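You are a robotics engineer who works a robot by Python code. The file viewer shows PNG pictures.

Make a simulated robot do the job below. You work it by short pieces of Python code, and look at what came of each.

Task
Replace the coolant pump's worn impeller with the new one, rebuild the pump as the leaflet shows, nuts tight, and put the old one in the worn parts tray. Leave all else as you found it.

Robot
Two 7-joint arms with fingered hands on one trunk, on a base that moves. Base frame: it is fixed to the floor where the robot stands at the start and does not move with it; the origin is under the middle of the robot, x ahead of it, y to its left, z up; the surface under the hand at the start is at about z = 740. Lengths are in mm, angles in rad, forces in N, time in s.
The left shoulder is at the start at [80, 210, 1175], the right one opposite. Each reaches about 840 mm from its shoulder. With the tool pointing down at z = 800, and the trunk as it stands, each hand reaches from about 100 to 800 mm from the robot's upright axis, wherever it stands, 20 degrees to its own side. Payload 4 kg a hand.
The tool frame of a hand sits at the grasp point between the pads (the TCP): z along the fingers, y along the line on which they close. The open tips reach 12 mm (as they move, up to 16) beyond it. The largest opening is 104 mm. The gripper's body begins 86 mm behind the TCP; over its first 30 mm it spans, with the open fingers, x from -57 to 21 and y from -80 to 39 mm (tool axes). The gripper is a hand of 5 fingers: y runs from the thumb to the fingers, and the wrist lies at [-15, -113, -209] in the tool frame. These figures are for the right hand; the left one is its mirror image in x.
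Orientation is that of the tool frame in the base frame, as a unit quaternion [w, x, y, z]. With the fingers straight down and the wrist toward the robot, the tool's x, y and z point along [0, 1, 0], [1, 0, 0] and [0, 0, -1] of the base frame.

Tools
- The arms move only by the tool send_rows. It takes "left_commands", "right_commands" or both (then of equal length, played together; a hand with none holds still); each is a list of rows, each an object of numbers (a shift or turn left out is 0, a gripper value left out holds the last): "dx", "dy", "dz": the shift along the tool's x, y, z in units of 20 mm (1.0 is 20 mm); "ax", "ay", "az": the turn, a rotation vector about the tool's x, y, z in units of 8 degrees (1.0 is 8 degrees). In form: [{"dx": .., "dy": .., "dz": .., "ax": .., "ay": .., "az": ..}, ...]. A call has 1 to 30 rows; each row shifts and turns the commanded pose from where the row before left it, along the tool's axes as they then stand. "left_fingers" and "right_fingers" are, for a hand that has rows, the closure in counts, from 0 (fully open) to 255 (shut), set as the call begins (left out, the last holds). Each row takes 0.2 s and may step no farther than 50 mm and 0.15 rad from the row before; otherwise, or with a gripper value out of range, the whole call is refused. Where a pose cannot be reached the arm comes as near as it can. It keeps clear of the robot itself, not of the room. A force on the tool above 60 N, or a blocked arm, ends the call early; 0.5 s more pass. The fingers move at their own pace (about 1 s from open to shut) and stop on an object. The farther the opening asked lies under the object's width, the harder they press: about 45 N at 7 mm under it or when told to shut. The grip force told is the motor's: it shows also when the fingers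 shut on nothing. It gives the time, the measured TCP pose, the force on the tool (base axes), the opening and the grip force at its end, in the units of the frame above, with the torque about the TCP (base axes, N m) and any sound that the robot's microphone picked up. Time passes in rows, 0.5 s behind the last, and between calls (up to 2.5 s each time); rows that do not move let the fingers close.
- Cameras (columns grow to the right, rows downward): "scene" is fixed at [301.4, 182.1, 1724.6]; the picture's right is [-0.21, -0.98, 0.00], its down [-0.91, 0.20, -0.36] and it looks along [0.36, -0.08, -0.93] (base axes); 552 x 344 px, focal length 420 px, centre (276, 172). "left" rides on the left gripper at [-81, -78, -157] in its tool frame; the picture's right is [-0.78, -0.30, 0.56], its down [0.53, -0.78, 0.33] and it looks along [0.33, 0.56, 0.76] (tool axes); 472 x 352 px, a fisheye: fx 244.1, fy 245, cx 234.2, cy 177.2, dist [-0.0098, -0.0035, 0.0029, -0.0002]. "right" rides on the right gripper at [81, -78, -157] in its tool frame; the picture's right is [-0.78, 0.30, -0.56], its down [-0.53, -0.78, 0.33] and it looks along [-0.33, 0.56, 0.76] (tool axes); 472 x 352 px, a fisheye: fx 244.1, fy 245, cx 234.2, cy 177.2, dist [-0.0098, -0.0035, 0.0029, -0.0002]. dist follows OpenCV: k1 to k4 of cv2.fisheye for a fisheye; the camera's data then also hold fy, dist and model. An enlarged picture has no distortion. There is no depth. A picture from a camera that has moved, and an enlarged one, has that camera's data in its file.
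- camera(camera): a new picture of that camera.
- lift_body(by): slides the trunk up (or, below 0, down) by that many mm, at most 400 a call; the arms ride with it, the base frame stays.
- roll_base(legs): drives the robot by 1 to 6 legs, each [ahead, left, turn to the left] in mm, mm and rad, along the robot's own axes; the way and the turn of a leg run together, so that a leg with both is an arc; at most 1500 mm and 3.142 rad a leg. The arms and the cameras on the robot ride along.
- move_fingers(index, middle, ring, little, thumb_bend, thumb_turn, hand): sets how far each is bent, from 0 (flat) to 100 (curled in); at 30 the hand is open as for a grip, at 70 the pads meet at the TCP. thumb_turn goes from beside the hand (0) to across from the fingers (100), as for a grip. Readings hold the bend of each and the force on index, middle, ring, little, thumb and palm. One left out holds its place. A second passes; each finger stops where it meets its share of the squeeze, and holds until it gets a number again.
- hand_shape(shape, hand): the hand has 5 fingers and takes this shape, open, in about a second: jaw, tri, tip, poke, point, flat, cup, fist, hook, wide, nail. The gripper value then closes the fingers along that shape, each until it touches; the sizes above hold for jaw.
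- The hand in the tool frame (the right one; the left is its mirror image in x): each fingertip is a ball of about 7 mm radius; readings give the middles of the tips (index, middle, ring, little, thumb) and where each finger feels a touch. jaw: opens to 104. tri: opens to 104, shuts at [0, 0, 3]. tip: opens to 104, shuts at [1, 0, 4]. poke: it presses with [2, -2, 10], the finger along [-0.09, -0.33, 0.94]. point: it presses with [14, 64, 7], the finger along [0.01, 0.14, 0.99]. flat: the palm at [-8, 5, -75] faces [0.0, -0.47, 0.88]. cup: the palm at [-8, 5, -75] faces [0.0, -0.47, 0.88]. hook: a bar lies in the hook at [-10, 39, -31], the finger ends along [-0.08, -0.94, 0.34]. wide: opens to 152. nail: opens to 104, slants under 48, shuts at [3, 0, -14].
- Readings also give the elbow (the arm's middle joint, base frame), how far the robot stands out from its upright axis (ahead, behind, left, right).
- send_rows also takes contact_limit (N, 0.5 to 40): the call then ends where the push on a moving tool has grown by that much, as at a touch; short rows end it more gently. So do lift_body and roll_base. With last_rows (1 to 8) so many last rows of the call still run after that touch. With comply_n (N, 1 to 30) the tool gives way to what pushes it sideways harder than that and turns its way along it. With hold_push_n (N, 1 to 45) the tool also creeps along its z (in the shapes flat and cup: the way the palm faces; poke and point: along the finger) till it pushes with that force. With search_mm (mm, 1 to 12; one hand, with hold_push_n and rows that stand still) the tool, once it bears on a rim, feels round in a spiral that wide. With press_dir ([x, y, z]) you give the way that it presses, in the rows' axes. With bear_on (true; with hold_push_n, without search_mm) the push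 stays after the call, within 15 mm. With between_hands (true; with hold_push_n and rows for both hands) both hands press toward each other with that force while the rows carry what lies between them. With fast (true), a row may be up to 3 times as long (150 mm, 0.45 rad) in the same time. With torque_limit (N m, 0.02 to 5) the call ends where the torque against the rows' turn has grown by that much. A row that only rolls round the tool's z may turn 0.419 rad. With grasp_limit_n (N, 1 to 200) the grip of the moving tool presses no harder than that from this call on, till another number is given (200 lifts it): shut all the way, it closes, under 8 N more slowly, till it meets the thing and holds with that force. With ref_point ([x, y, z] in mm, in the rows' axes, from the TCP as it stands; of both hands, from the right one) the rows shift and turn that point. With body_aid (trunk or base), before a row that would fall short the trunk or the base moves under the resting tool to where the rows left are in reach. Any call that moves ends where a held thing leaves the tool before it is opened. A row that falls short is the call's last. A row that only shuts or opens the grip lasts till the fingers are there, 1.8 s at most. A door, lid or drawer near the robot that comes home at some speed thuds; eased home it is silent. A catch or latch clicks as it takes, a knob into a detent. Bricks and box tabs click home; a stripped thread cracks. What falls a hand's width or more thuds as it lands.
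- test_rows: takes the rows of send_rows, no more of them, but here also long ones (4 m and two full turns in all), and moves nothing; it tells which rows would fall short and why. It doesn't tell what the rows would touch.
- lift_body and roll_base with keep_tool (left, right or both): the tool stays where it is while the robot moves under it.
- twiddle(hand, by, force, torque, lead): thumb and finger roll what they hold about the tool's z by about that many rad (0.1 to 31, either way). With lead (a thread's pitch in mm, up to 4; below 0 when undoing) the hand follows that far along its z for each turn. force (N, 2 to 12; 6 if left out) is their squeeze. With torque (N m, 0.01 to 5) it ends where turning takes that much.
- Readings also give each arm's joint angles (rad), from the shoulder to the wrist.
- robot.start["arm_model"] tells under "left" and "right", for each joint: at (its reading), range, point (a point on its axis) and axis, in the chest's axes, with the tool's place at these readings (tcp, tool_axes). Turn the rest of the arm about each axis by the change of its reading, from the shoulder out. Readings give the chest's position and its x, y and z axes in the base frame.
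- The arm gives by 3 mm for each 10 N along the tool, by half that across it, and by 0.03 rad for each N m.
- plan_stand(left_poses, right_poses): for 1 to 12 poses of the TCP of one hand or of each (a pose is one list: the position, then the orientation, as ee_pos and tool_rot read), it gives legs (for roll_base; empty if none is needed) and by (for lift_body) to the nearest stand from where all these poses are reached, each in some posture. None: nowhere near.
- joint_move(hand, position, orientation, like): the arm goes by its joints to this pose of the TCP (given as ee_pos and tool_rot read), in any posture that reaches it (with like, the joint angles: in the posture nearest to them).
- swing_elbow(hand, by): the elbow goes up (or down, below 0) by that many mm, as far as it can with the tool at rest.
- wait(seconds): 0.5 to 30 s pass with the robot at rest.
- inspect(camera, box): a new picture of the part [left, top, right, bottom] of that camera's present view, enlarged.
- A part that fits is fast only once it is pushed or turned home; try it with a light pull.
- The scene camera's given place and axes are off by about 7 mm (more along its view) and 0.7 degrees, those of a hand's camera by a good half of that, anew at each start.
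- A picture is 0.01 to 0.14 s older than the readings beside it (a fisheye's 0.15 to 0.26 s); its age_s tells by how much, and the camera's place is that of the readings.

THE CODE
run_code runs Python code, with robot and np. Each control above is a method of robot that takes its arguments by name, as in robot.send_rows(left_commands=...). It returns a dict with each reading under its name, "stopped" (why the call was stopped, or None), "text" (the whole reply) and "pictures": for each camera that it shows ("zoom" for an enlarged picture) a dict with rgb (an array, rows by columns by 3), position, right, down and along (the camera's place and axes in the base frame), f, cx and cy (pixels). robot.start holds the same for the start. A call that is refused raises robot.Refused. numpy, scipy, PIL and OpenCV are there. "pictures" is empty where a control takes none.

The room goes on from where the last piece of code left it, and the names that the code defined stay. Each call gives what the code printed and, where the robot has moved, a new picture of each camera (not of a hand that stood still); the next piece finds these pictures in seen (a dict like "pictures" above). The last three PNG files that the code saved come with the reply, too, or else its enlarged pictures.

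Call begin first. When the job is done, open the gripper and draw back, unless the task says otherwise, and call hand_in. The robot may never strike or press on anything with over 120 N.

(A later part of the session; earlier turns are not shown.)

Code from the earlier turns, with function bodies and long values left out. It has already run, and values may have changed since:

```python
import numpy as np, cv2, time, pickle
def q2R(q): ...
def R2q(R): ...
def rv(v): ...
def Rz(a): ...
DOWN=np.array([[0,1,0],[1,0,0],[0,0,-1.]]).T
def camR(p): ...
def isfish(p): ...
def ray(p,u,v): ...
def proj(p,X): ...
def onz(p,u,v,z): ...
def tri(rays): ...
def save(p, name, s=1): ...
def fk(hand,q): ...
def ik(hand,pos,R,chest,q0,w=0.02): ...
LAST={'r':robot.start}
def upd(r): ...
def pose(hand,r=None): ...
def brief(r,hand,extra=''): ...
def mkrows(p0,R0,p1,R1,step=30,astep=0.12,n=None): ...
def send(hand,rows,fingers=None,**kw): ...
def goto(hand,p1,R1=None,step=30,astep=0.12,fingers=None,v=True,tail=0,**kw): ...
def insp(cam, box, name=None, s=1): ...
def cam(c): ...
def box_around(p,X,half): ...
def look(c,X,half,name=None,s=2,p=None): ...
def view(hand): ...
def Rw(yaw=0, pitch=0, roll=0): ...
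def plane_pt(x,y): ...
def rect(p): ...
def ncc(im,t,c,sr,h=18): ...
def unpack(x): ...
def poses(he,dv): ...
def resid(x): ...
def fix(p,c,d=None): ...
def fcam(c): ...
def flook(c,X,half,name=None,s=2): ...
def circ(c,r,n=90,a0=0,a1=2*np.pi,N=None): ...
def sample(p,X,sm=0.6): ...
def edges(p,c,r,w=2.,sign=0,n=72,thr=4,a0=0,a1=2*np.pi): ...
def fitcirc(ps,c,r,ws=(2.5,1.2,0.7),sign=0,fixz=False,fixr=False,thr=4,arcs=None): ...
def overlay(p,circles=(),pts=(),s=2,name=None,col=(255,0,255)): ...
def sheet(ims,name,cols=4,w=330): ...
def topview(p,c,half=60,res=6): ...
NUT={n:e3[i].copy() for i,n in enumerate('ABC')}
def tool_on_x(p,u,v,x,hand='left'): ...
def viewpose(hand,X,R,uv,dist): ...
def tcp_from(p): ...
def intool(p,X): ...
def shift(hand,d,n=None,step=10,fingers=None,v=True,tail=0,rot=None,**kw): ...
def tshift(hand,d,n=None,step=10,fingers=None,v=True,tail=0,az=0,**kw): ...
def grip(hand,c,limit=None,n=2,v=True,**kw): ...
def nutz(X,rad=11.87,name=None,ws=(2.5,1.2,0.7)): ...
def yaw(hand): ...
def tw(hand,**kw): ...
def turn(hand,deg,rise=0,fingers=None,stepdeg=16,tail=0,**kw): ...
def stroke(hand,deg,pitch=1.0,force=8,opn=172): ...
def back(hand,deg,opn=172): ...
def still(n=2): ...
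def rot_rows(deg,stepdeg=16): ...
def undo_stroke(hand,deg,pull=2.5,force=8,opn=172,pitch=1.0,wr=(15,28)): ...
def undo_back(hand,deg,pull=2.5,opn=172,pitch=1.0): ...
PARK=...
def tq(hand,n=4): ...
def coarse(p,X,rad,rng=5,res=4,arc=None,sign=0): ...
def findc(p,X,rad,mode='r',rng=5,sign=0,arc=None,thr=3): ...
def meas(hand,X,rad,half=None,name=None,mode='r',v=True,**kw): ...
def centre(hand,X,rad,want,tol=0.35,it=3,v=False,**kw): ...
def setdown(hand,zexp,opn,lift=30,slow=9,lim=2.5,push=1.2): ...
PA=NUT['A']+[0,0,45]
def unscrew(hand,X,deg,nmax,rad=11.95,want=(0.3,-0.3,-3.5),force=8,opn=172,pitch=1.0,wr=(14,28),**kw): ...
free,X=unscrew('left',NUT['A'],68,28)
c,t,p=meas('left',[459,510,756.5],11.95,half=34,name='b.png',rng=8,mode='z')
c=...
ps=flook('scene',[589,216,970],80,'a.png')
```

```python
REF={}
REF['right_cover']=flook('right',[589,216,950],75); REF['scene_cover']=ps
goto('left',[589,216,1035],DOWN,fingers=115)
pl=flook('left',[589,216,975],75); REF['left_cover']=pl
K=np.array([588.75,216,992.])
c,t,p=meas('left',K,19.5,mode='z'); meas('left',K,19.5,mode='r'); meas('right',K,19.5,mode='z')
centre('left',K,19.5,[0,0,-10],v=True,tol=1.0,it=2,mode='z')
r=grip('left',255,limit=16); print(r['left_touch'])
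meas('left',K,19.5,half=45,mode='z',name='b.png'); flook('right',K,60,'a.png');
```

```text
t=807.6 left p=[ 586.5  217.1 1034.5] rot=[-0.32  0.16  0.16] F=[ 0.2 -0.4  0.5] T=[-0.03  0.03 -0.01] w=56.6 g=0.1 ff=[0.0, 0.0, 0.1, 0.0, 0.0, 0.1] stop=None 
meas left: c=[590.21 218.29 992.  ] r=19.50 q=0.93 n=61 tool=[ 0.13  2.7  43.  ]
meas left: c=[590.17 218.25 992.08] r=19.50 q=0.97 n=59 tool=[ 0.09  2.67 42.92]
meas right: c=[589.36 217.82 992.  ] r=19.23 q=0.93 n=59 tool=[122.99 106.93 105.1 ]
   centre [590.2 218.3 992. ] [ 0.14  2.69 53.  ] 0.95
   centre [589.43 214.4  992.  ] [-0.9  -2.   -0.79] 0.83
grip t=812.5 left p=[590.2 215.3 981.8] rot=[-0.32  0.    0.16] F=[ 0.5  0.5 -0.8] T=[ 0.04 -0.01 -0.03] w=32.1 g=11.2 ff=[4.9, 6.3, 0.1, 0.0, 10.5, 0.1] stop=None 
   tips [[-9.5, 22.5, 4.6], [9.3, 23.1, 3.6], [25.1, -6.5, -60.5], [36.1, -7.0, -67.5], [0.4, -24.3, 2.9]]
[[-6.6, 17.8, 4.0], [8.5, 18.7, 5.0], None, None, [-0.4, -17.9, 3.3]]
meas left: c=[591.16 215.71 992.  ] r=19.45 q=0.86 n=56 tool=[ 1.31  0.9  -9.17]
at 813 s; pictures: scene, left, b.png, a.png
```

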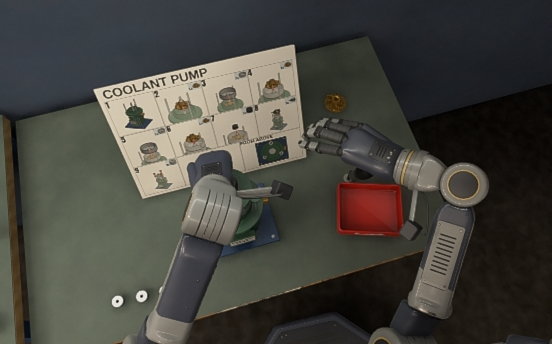

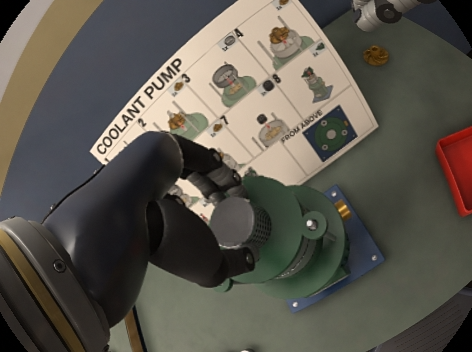

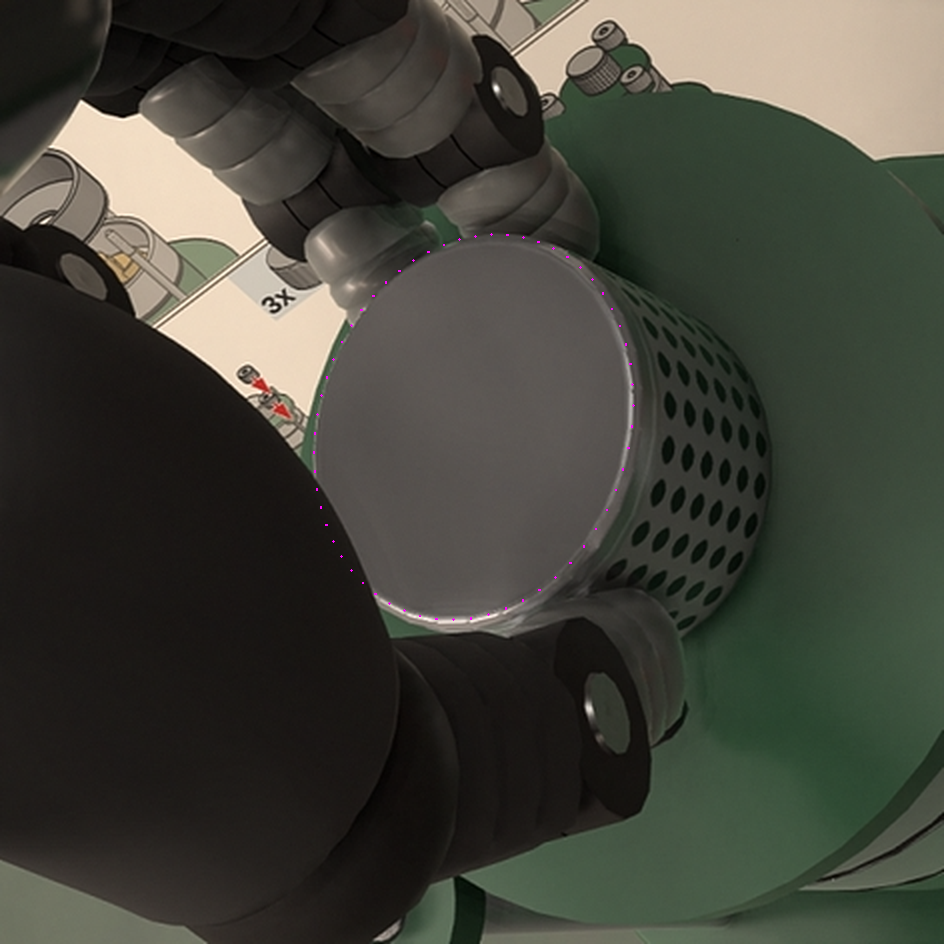

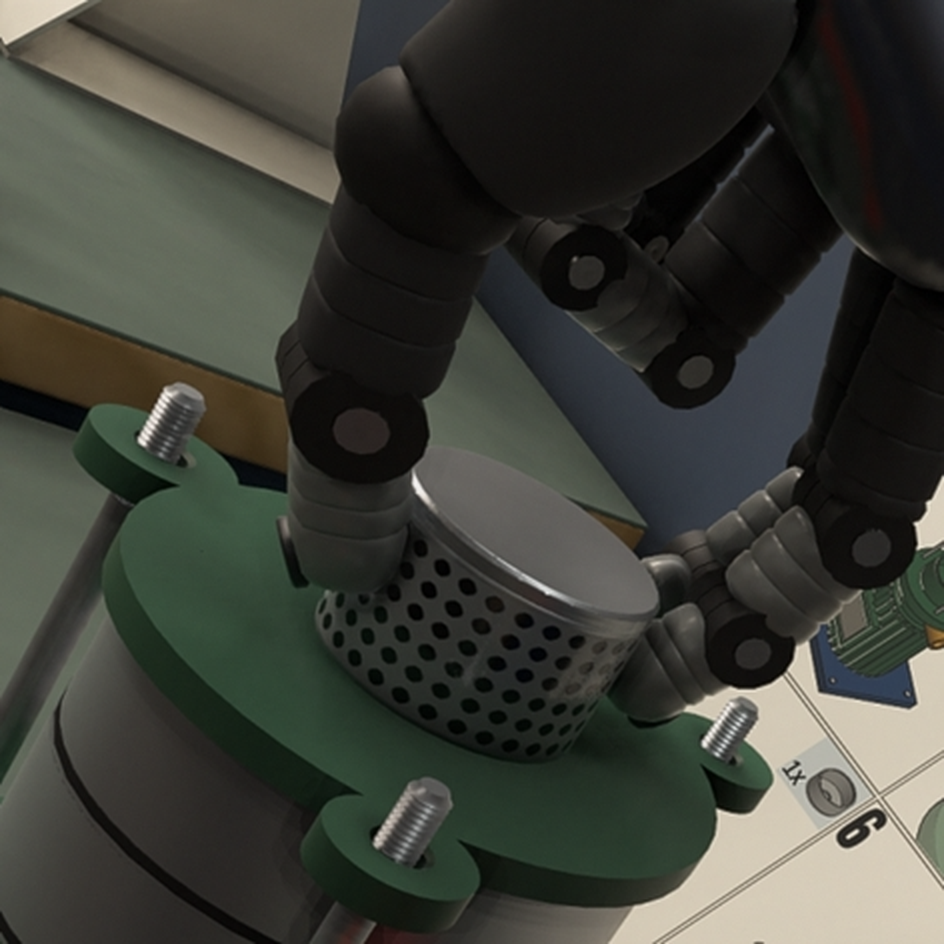

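```python
for i in range(4):
    r=tshift('left',[0,0,-5],step=1.5,tail=3,contact_limit=8); print(r['left_mean force'])
    if r['stopped']: break
flook('right',K+[0,0,-5],70,'a.png')
if not r['stopped']:
    r=tshift('left',[0,0,-40],step=4,tail=3,contact_limit=6); print(r['left_mean force'])
    flook('right',K+[0,0,0],85,'b.png')
```

```text
t=814.2 left p=[590.  215.2 986.4] rot=[-0.32  0.16  0.  ] F=[-0.1 -0.1 -4.4] T=[ 0.   -0.03 -0.03] w=30.2 g=15.6 ff=[6.6, 7.0, 0.1, 0.0, 14.0, 0.0] stop=None 
[-0.06, -0.42, -4.04]
 t=815.8 left p=[590.9 215.7 991.7] rot=[-0.32  0.16  0.  ] F=[-0.4 -0.5 -4.6] T=[-0.03  0.   -0.02] w=30.4 g=16.0 ff=[6.6, 7.2, 0.0, 0.0, 14.2, 0.0] stop=None 
[-0.55, 0.0, -4.14]
 t=817.4 left p=[589.5 213.4 996.4] rot=[-0.32  0.16  0.16] F=[-0.5  0.  -3.8] T=[-0.03 -0.02  0.  ] w=30.3 g=15.3 ff=[7.2, 8.7, 0.0, 0.0, 15.4, 0.0] stop=None 
[-0.15, -0.04, -3.91]
 t=819.0 left p=[ 590.8  214.2 1001.4] rot=[-0.32  0.16  0.16] F=[ 0.1 -1.2 -4.6] T=[-0.03  0.02  0.02] w=30.1 g=15.9 ff=[8.3, 7.3, 0.0, 0.0, 14.4, 0.0] stop=None 
[0.1, -0.06, -3.98]
 t=821.8 left p=[ 591.4  215.  1042.7] rot=[-0.32  0.16  0.16] F=[ 0.2  0.1 -4.7] T=[ 0.   -0.02 -0.01] w=30.1 g=16.2 ff=[6.8, 8.8, 0.0, 0.0, 15.1, 0.0] stop=None 
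[0.04, 0.32, -3.98]
at 822 s; pictures: scene, left, a.png, b.png
```

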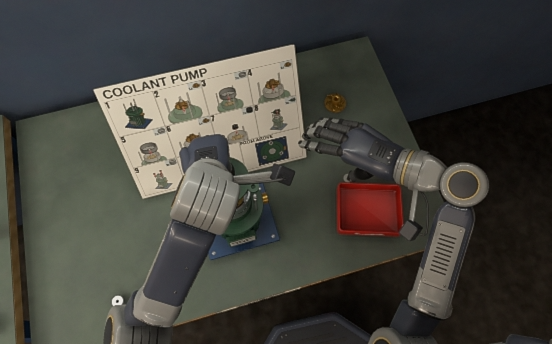

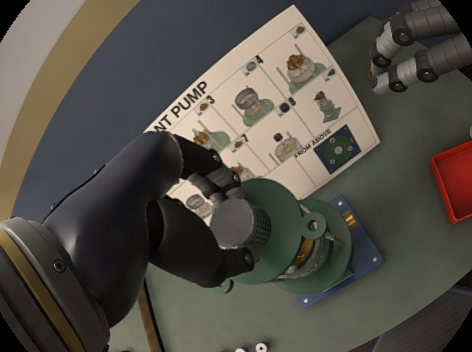

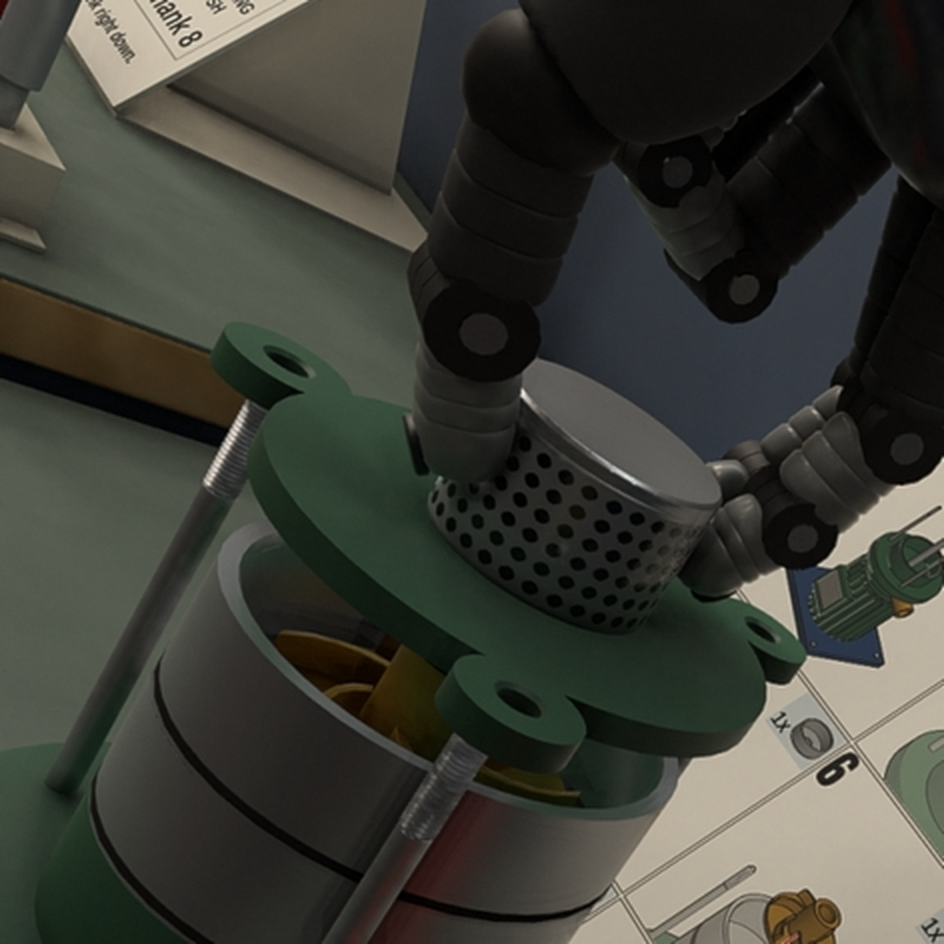

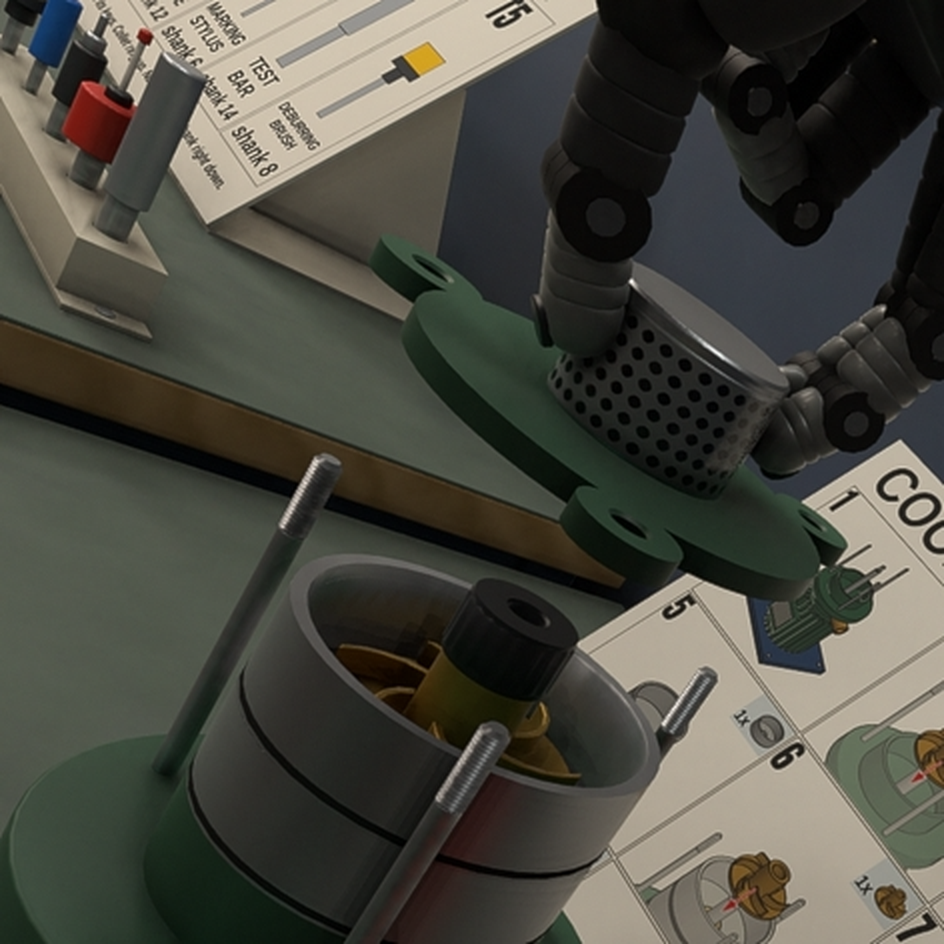

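```python
goto('left',[600,590,1030],DOWN,step=20); goto('left',[660,600,810],DOWN,step=20)
r=send('left',still(4)); f0=r['left_mean force'][2]; print(f0)
r=tshift('left',[0,0,28],contact_limit=3)
r=tshift('left',[0,0,24],step=1.5,contact_limit=3)
for i in range(4):
    r=tshift('left',[0,0,1.2],tail=3,v=False); f=r['left_mean force']; print('  set',f,pose('left')[0])
    if f[2]>0.3: break
flook('left',pose('left')[0],75,'b.png')
flook('scene',[589,216,960],62,'a.png');
```

```text
t=826.2 left p=[ 600.8  588.8 1031.8] rot=[ 0.24 -0.41  0.16] F=[ 0.  -0.1 -3.8] T=[0.01 0.   0.03] w=29.9 g=16.1 ff=[7.2, 7.7, 0.1, 0.0, 14.4, 0.0] stop=None 
 t=829.7 left p=[657.5 597.8 808.6] rot=[-0.16  0.    0.  ] F=[-0.6  0.  -3.3] T=[-0.02  0.04  0.  ] w=30.0 g=16.1 ff=[6.2, 7.8, 0.0, 0.0, 14.2, 0.0] stop=None 
-4.48
 t=832.3 left p=[658.2 599.4 781.1] rot=[-0.16  0.    0.  ] F=[ 0.1  0.2 -4.1] T=[ 0.   -0.02  0.  ] w=30.1 g=15.7 ff=[6.6, 8.5, 0.0, 0.0, 14.9, 0.0] stop=None 
 t=834.9 left p=[657.3 600.8 770.2] rot=[ 0.   -0.16  0.  ] F=[ 0.1  0.5 -3.2] T=[-0.03 -0.05 -0.03] w=30.2 g=16.0 ff=[6.5, 8.7, 0.1, 0.0, 14.9, 0.1] stop=stopped in row 11 (left hand): the force on the tool changed by as much as was asked; the commanded pose now lies on the row's line, as far along as the tool got 
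  set [-0.06, -0.17, -0.99] [657.7 600.3 769.9]
  set [-0.15, -0.84, 1.92] [657.7 600.3 769.7]
at 837 s; pictures: scene, left, b.png, a.png
```

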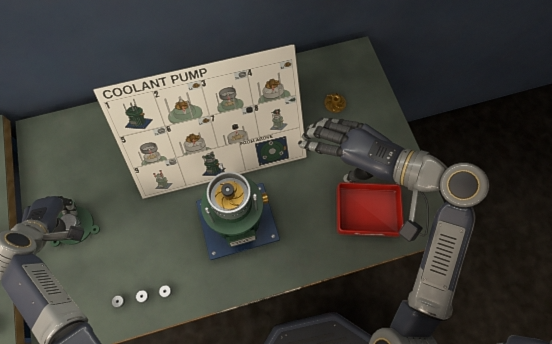

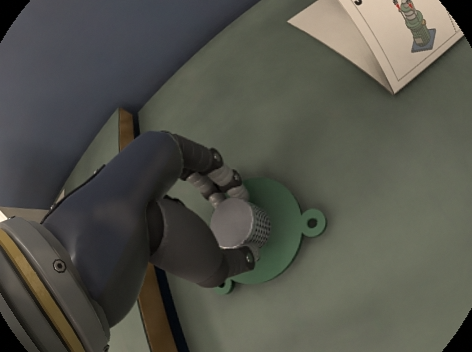

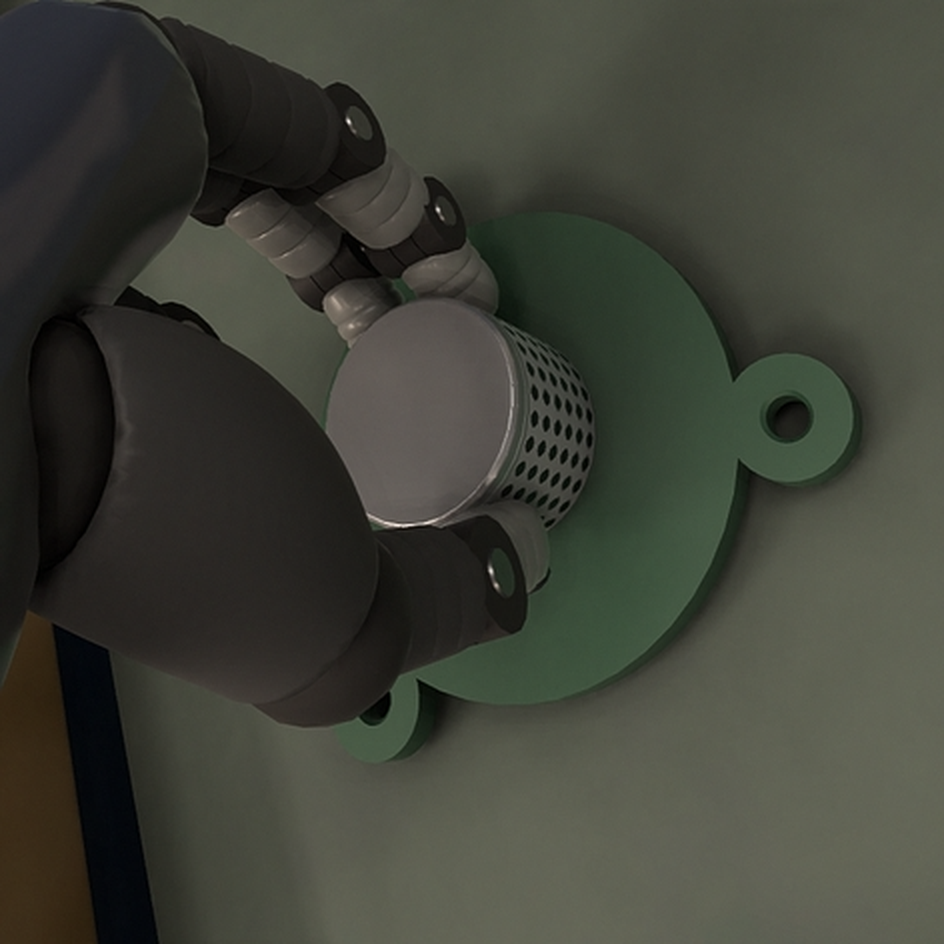

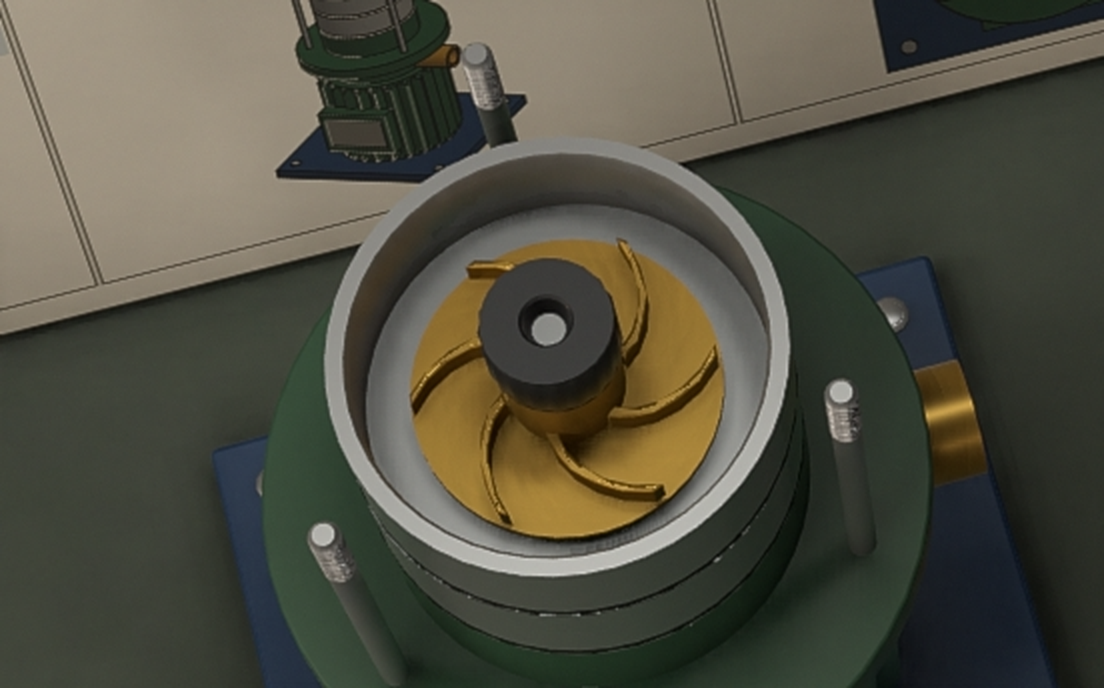

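```python
grip('left',110,v=False); tshift('left',[0,0,-40],step=8,tail=1)
c,t,p=meas('left',[659,601,779.5],19.5,half=75,name='c.png',mode='r'); PARK['cover']=c
goto('left',[600,480,1030],DOWN,step=30)
r=upd(robot.hand_shape(shape='tip',hand='left')); grip('left',165,limit=8,v=False)
PS=[flook('scene',[589,216,960],62),flook('right',[589,216,955],70)]
goto('left',[560,330,1020],Rw(-20),tail=1); PS.append(flook('left',[589,216,955],70))
goto('left',[589,216,1020],DOWN,tail=1); PS.append(flook('left',[589,216,955],70))
REF['open']=PS
C0=np.array([588.75,216,0])
sn=fitcirc(PS,C0+[0,0,972],12,ws=(5,3,1.5,0.7)); print('shaft nut',sn)
ro=fitcirc(PS,C0+[0,0,958],42,ws=(3,1.5,0.7)); print('ring outer',ro)
ri=fitcirc(PS,ro[0],38.5,ws=(1.5,0.7)); print('ring inner',ri)
sheet([overlay(p,[sn[:2],ro[:2],ri[:2]]) for p in PS],'a.png',2,750)
```

```text
t=840.8 left p=[657.1 600.  806.6] rot=[-0.08 -0.08  0.  ] F=[ 0.4 -0.3 -0.8] T=[-0.04 -0.01  0.02] w=58.8 g=0.1 ff=[0.0, 0.0, 0.0, 0.1, 0.0, 0.0] stop=None 
meas left: c=[657.46 603.84 777.81] r=19.50 q=0.95 n=60 tool=[ 3.13  0.07 29.66]
 t=843.2 left p=[ 600.5  478.7 1030.5] rot=[ 0.16  0.32 -0.32] F=[-0.1  0.3  1.2] T=[ 0.01  0.   -0.03] w=59.0 g=0.0 ff=[0.0, 0.1, 0.0, 0.1, 0.1, 0.0] stop=None 
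 t=848.4 left p=[ 561.1  330.3 1018.9] rot=[  0.    0.  -19.7] F=[ 0.5 -0.7  0.6] T=[0.01 0.01 0.03] w=37.7 g=0.0 ff=[0.0, 0.1, 0.0, 0.0, 0.0, 0.1] stop=None 
 t=849.8 left p=[ 589.   214.9 1024.2] rot=[-0.08 -0.24 -0.08] F=[0.9 0.3 0.5] T=[0.   0.02 0.03] w=37.7 g=0.0 ff=[0.0, 0.1, 0.1, 0.0, 0.1, 0.0] stop=None 
shaft nut (array([588.78, 215.69, 974.95]), 11.939095392665823, 0.7181467181467182, 259)
ring outer (array([588.98, 215.57, 957.21]), 42.03309611240547, 0.7333333333333333, 255)
ring inner (array([588.96, 215.67, 957.25]), 38.6757407625276, 0.6920152091254753, 263)
at 850 s; pictures: scene, left, c.png, a.png
```

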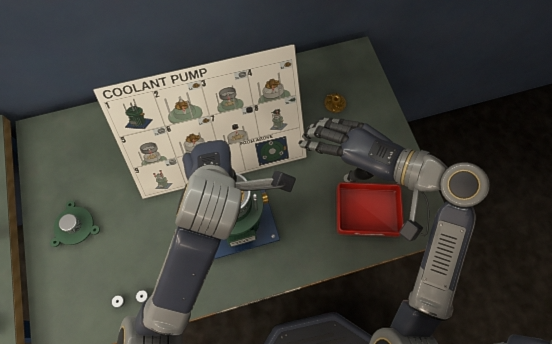

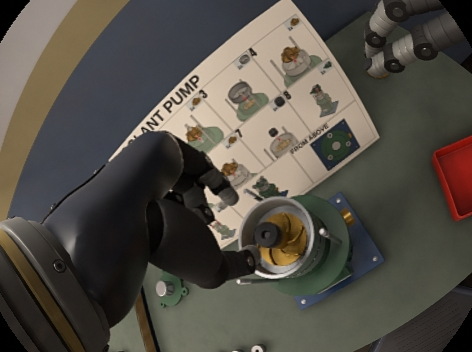

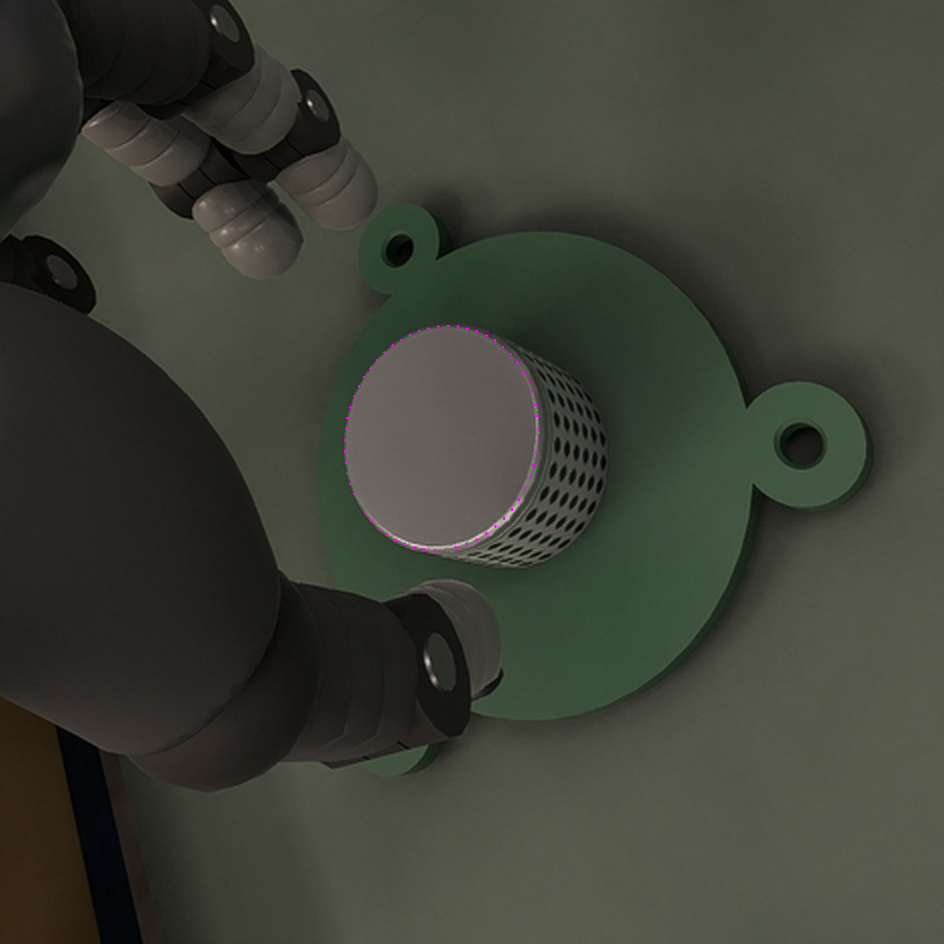

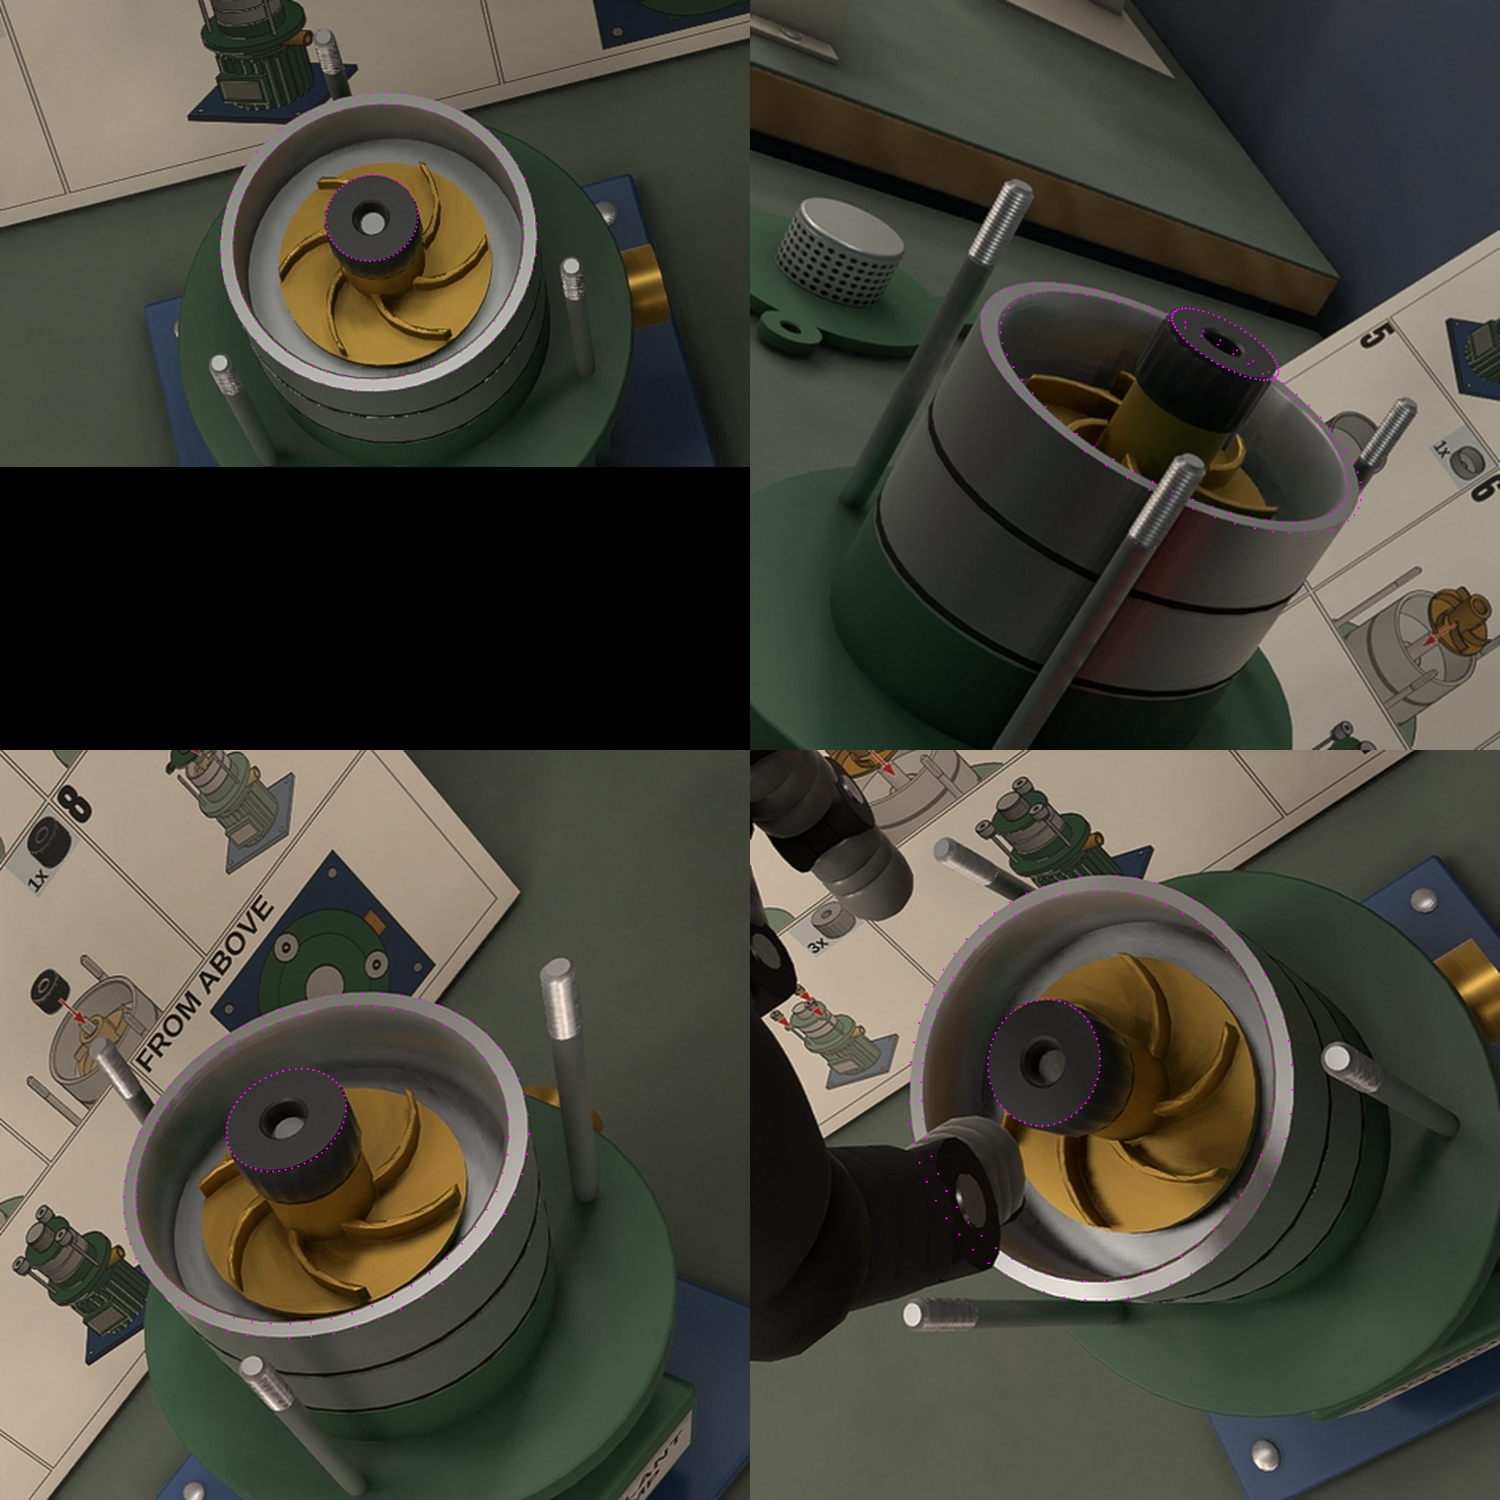

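```python
def centre(hand,X,rad,want,tol=0.35,it=3,v=False,maxdev=5,**kw):
    for i in range(it):
        for k in range(3):
            c,t,p=meas(hand,X,rad,v=False,**kw); q=LAST['q']
            if q>0.65 and np.linalg.norm(c-X)<maxdev and abs(LAST['rad']-rad)<0.45: break
        else:
            overlay(p,[(c,LAST['rad'])],name='bad.png'); raise Exception(f'bad fit {q} {c} {LAST["rad"]}')
        e=t-np.array(want)
        if v: print('   centre',c,e,round(q,2),round(LAST['rad'],2))
        if np.abs(e).max()<tol: break
        r=tshift(hand,e,v=False,tail=1,**({'contact_limit':5} if np.linalg.norm(e)>4 else {}))
        if r['stopped']: raise Exception(r['stopped'])
    return c,e
SN=np.array([588.78,215.8,974.95])
send('left',rot_rows(-60,15)+still(1),172)
centre('left',SN,11.95,[0.3,-0.3,18],v=True,it=1,mode='z')
centre('left',SN,11.95,[0.3,-0.3,-3.5],v=True,tol=1.0,it=2,mode='z')
z0=nutz(SN); p0_=flook('right',SN-[0,0,12],45)
free,X=unscrew('left',SN,115,2,pitch=1.25)
z1=nutz(X); p1_=flook('right',SN-[0,0,12],45); sheet([p0_['rgb'],p1_['rgb']],'a.png',2,700)
```

```text
centre [589.73 214.48 974.95] [-0.31  1.5  29.54] 0.93 11.91
   centre [590.29 213.74 974.95] [-0.15 -1.28 20.13] 0.96 11.9
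   centre [587.9  215.02 974.95] [-1.05 -1.41  0.4 ] 0.93 11.65
right view: top at [588.25 216.14 975.  ] q 0.97
0 c [589.68 215.95 974.95] r 11.85 e [ 0.35  1.19 -1.2 ] w 19.6 18.6 pull 3.0 F [ 0.75 -1.37 -4.48] Tz -0.03
1 c [588.93 214.5  975.31] r 11.85 e [-0.17  2.82 -0.58] w 21.2 19.9 pull 3.0 F [-0.54  0.71 -2.88] Tz -0.02
right view: top at [586.48 217.25 975.6 ] q 0.91
at 873 s; pictures: scene, left, a.png
```

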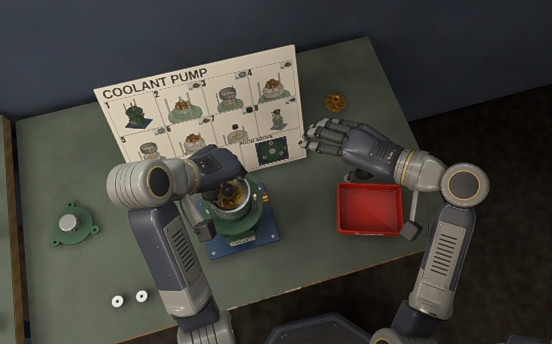

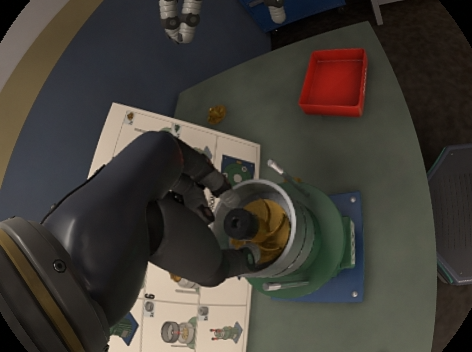

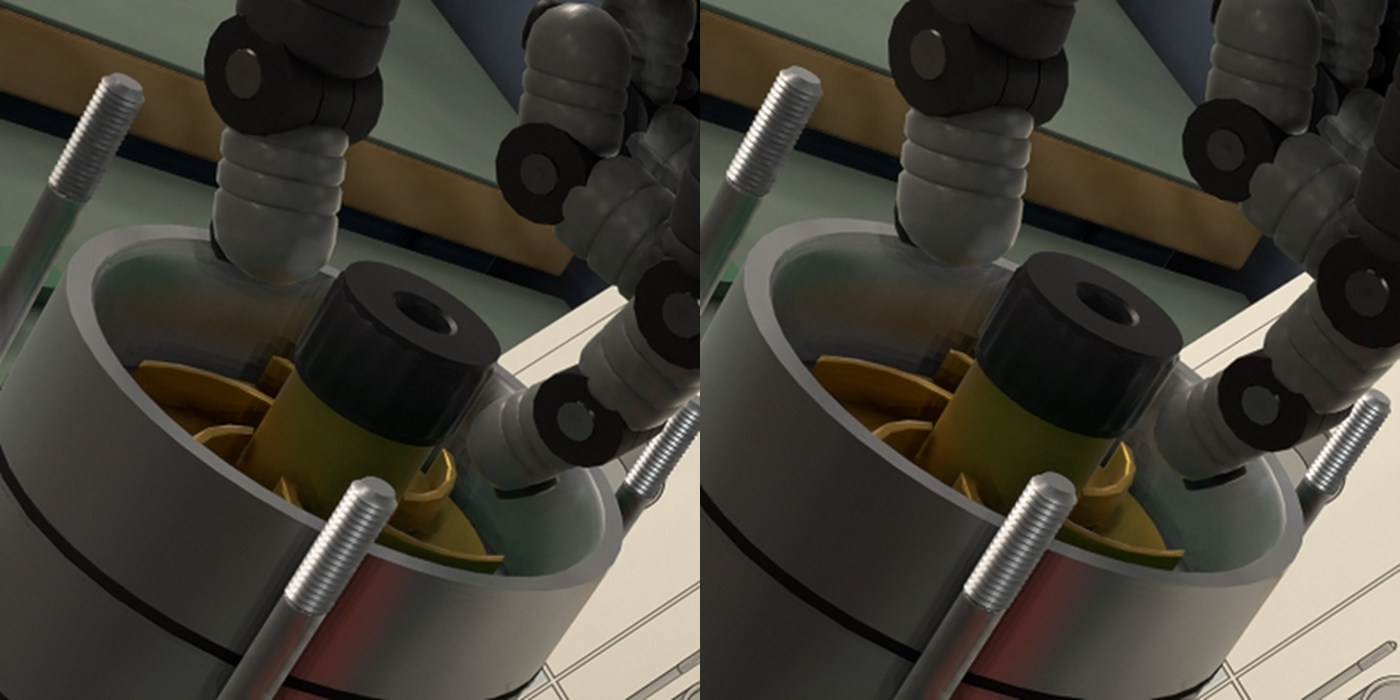

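```python
t=time.time()
free,X=unscrew('left',X,115,20,pitch=1.25); print(time.time()-t,X)
flook('right',X,40,'a.png'); flook('left',X,40,'b.png');
```

```text
0 c [590.01 214.48 975.67] r 11.9 e [0.81 1.11 1.03] w 16.5 16.1 pull 3.0 F [ 3.42  1.06 -3.51] Tz -0.05
1 c [590.72 213.78 976.03] r 12.03 e [2.48 0.57 1.8 ] w 17.2 17.7 pull 3.0 F [-1.71  2.36 -2.84] Tz -0.01
2 c [589.69 213.3  976.39] r 12.03 e [-0.81 -0.16 -0.28] w 15.3 15.3 pull 3.0 F [-1.04  2.06 -3.6 ] Tz 0.0
3 c [588.48 214.6  976.75] r 11.81 e [-1.5  -1.66 -2.11] w 17.9 16.8 pull 3.0 F [-0.59  1.68 -2.82] Tz 0.05
4 c [589.88 213.49 977.11] r 11.87 e [0.36 1.38 0.75] w 16.7 15.3 pull 3.0 F [ 0.02  1.3  -3.57] Tz -0.03
5 c [591.09 213.92 977.47] r 11.95 e [0.57 1.2  1.2 ] w 18.2 17.4 pull 3.0 F [ 0.31  0.07 -2.3 ] Tz -0.02
6 c [590.72 215.15 977.83] r 11.95 e [0.41 0.27 0.78] w 21.4 20.3 pull 3.0 F [-0.27  1.61 -3.55] Tz -0.02
7 c [591.21 214.44 978.18] r 11.99 e [0.9  0.1  1.91] w 20.4 17.4 pull 3.0 F [-4.63  3.62 -2.82] Tz -0.03
8 c [589.45 214.49 978.54] r 11.86 e [-0.61 -1.08 -1.03] w 17.7 16.9 pull 3.0 F [-1.33  2.8  -3.88] Tz -0.05
9 c [591.36 213.4  978.9 ] r 12.07 e [0.04 0.44 0.46] w 18.2 17.7 pull 3.0 F [-1.01  1.99 -3.56] Tz -0.03
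10 c [590.67 215.52 979.26] r 11.89 e [-0.41  0.07 -0.6 ] w 17.3 16.6 pull 3.0 F [-0.76  1.68 -3.81] Tz -0.01
11 c [589.5  215.27 979.62] r 11.98 e [-0.02 -0.82 -0.75] w 16.5 16.7 pull 7.5 F [ 0.15  0.09 -0.93] Tz -0.03
FREE
156.41331481933594 [588.78 215.8  979.98]
at 974 s; pictures: scene, left, a.png, b.png
```

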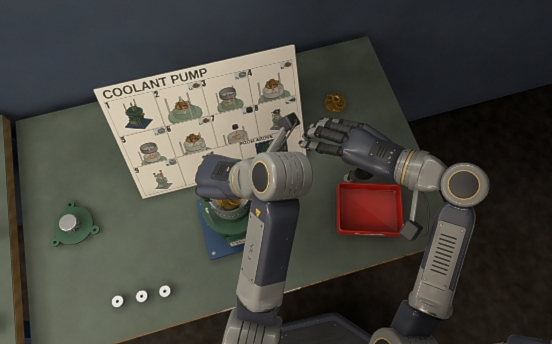

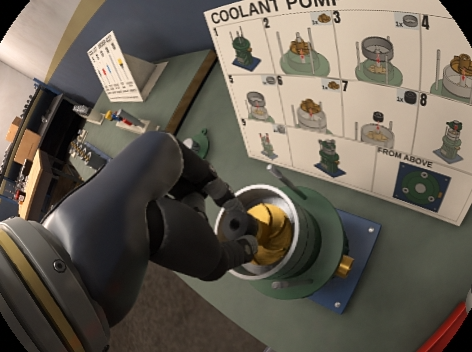

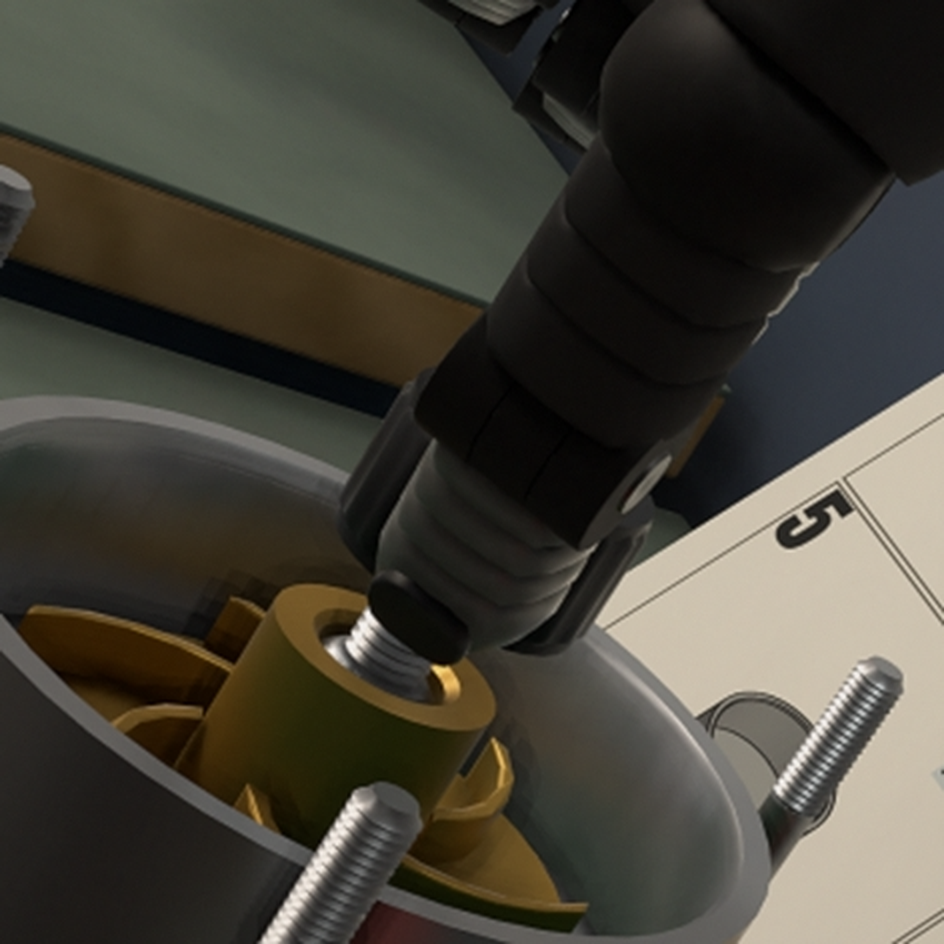

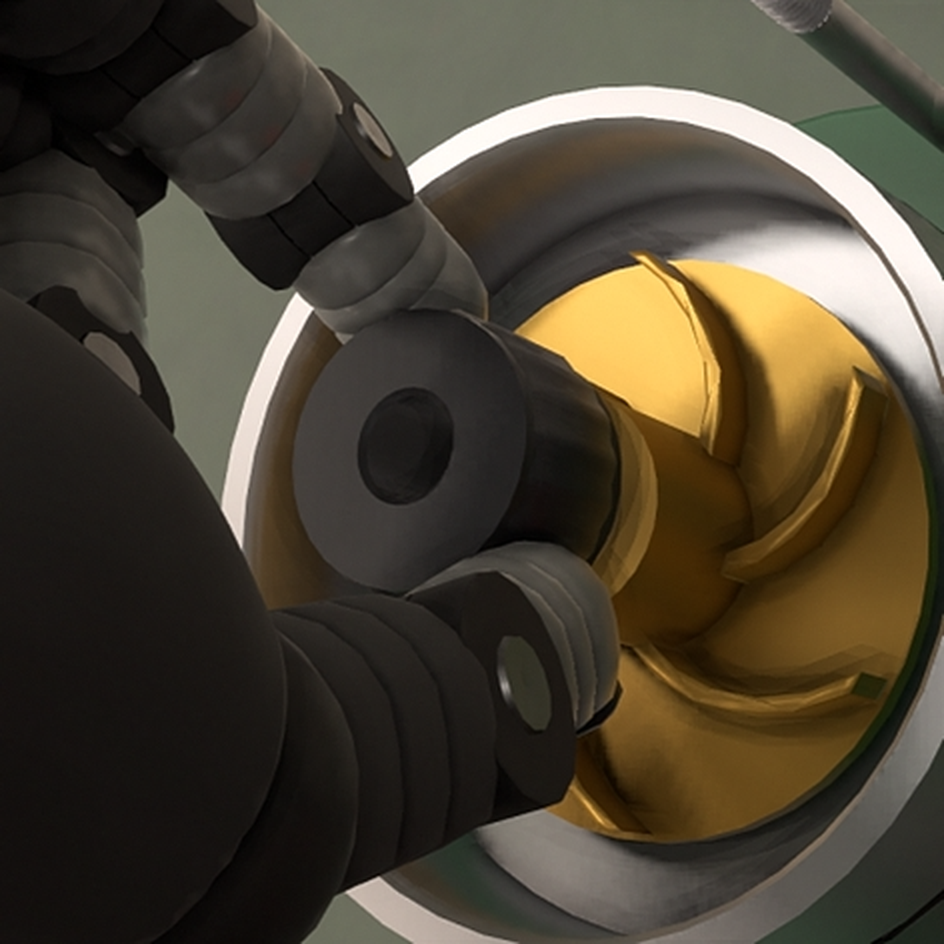

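```python
tshift('left',[0,0,-40],step=8)
goto('left',[460,565,1020],DOWN,step=25); goto('left',[460,565,785],DOWN,step=25)
PS=[flook('scene',[589,216,960],50),flook('right',[589,216,955],50)]
setdown('left',753,165)
c,t,p=meas('left',[459,565,756.5],11.95,half=34,name='b.png',rng=8,mode='z'); PARK['S']=c
goto('left',[500,450,1020],DOWN,step=30)
r=upd(robot.hand_shape(shape='tri',hand='left')); grip('left',160,limit=8,v=False)
goto('left',[560,310,1020],Rw(-10),tail=1); PS.append(flook('left',[589,216,955],50))
goto('left',[589,216,1010],Rw(35),tail=1); PS.append(flook('left',[589,216,955],50))
hb=fitcirc(PS,C0+[0,0,961],12,ws=(2,1.2,0.7)); print('hub',hb)
hi=fitcirc(PS,hb[0],7.5,ws=(1.2,0.7)); print('bore',hi)
st=fitcirc(PS,C0+[0,0,970.5],3,ws=(1.5,0.7)); print('shaft top',st)
dk=fitcirc(PS,C0+[0,0,940],29,ws=(2.5,1.2,0.7)); print('disc',dk)
sheet([overlay(p,[hb[:2],hi[:2],st[:2],dk[:2]]) for p in PS],'a.png',2,750); REF['imp3']=PS
```

```text
t=974.9 left p=[ 591.8  215.2 1021. ] rot=[-0.17 -0.17 54.83] F=[-0.3 -0.2  0. ] T=[0.04 0.02 0.02] w=16.7 g=7.7 ff=[6.9, 0.0, 0.0, 0.1, 6.8, 0.1] stop=None 
 t=978.4 left p=[ 456.9  566.2 1021.5] rot=[0.   0.   0.49] F=[0.2 0.4 0.4] T=[-0.02 -0.01 -0.02] w=16.8 g=7.7 ff=[6.8, 0.0, 0.0, 0.0, 6.7, 0.0] stop=None 
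 t=981.0 left p=[460.1 561.7 786.5] rot=[0.08 0.24 0.  ] F=[ 0.8 -0.7 -0.3] T=[ 0.01  0.02 -0.01] w=16.8 g=8.3 ff=[6.7, 0.1, 0.1, 0.1, 6.8, 0.0] stop=None 
 t=984.4 left p=[460.  563.2 752.9] rot=[-0.08  0.24 -0.49] F=[0.3 0.1 0.2] T=[ 0.    0.   -0.01] w=16.9 g=8.2 ff=[7.4, 0.0, 0.0, 0.0, 7.3, 0.1] stop=stopped in row 8 (left hand): the force on the tool changed by as much as was asked; the commanded pose now lies on the row's line, as far along as the tool got 
  set [-0.24, 0.73, 2.4] [460.2 563.4 752.7]
 t=988.3 left p=[460.9 563.5 781.9] rot=[ 0.08  0.24 -0.49] F=[ 0.5 -0.2 -1.1] T=[-0.01 -0.01  0.04] w=37.7 g=0.1 ff=[0.1, 0.1, 0.1, 0.1, 0.0, 0.0] stop=None 
meas left: c=[463.34 565.35 756.5 ] r=12.03 q=0.90 n=70 tool=[ 2.58  3.1  26.52]
 t=990.7 left p=[ 497.6  449.  1021.1] rot=[ 0.08 -0.41  0.16] F=[ 1.1 -0.1  0.7] T=[-0.03 -0.01 -0.01] w=37.8 g=0.1 ff=[0.0, 0.0, 0.0, 0.0, 0.1, 0.0] stop=None 
 t=995.0 left p=[ 561.5  309.7 1020. ] rot=[ 0.    0.16 -9.82] F=[ 0.3 -0.3 -0.6] T=[-0.01  0.02  0.  ] w=40.3 g=0.1 ff=[0.0, 0.1, 0.0, 0.0, 0.1, 0.0] stop=None 
 t=997.4 left p=[ 589.2  214.8 1009.5] rot=[ 0.16  0.16 34.82] F=[ 0.7 -1.1  0. ] T=[-0.01  0.   -0.03] w=40.3 g=0.0 ff=[0.0, 0.0, 0.1, 0.0, 0.0, 0.0] stop=None 
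hub (array([589.31, 216.52, 959.85]), 10.963789534485366, 0.7727272727272727, 220)
bore (array([589.29, 216.54, 959.92]), 7.252240166805602, 0.6780487804878049, 205)
shaft top (array([588.95, 216.75, 969.58]), 3.556493575159008, 0.6401869158878505, 214)
disc (array([589.3 , 216.49, 939.37]), 28.953070593286306, 0.7156398104265402, 211)
at 997 s; pictures: scene, left, b.png, a.png
```

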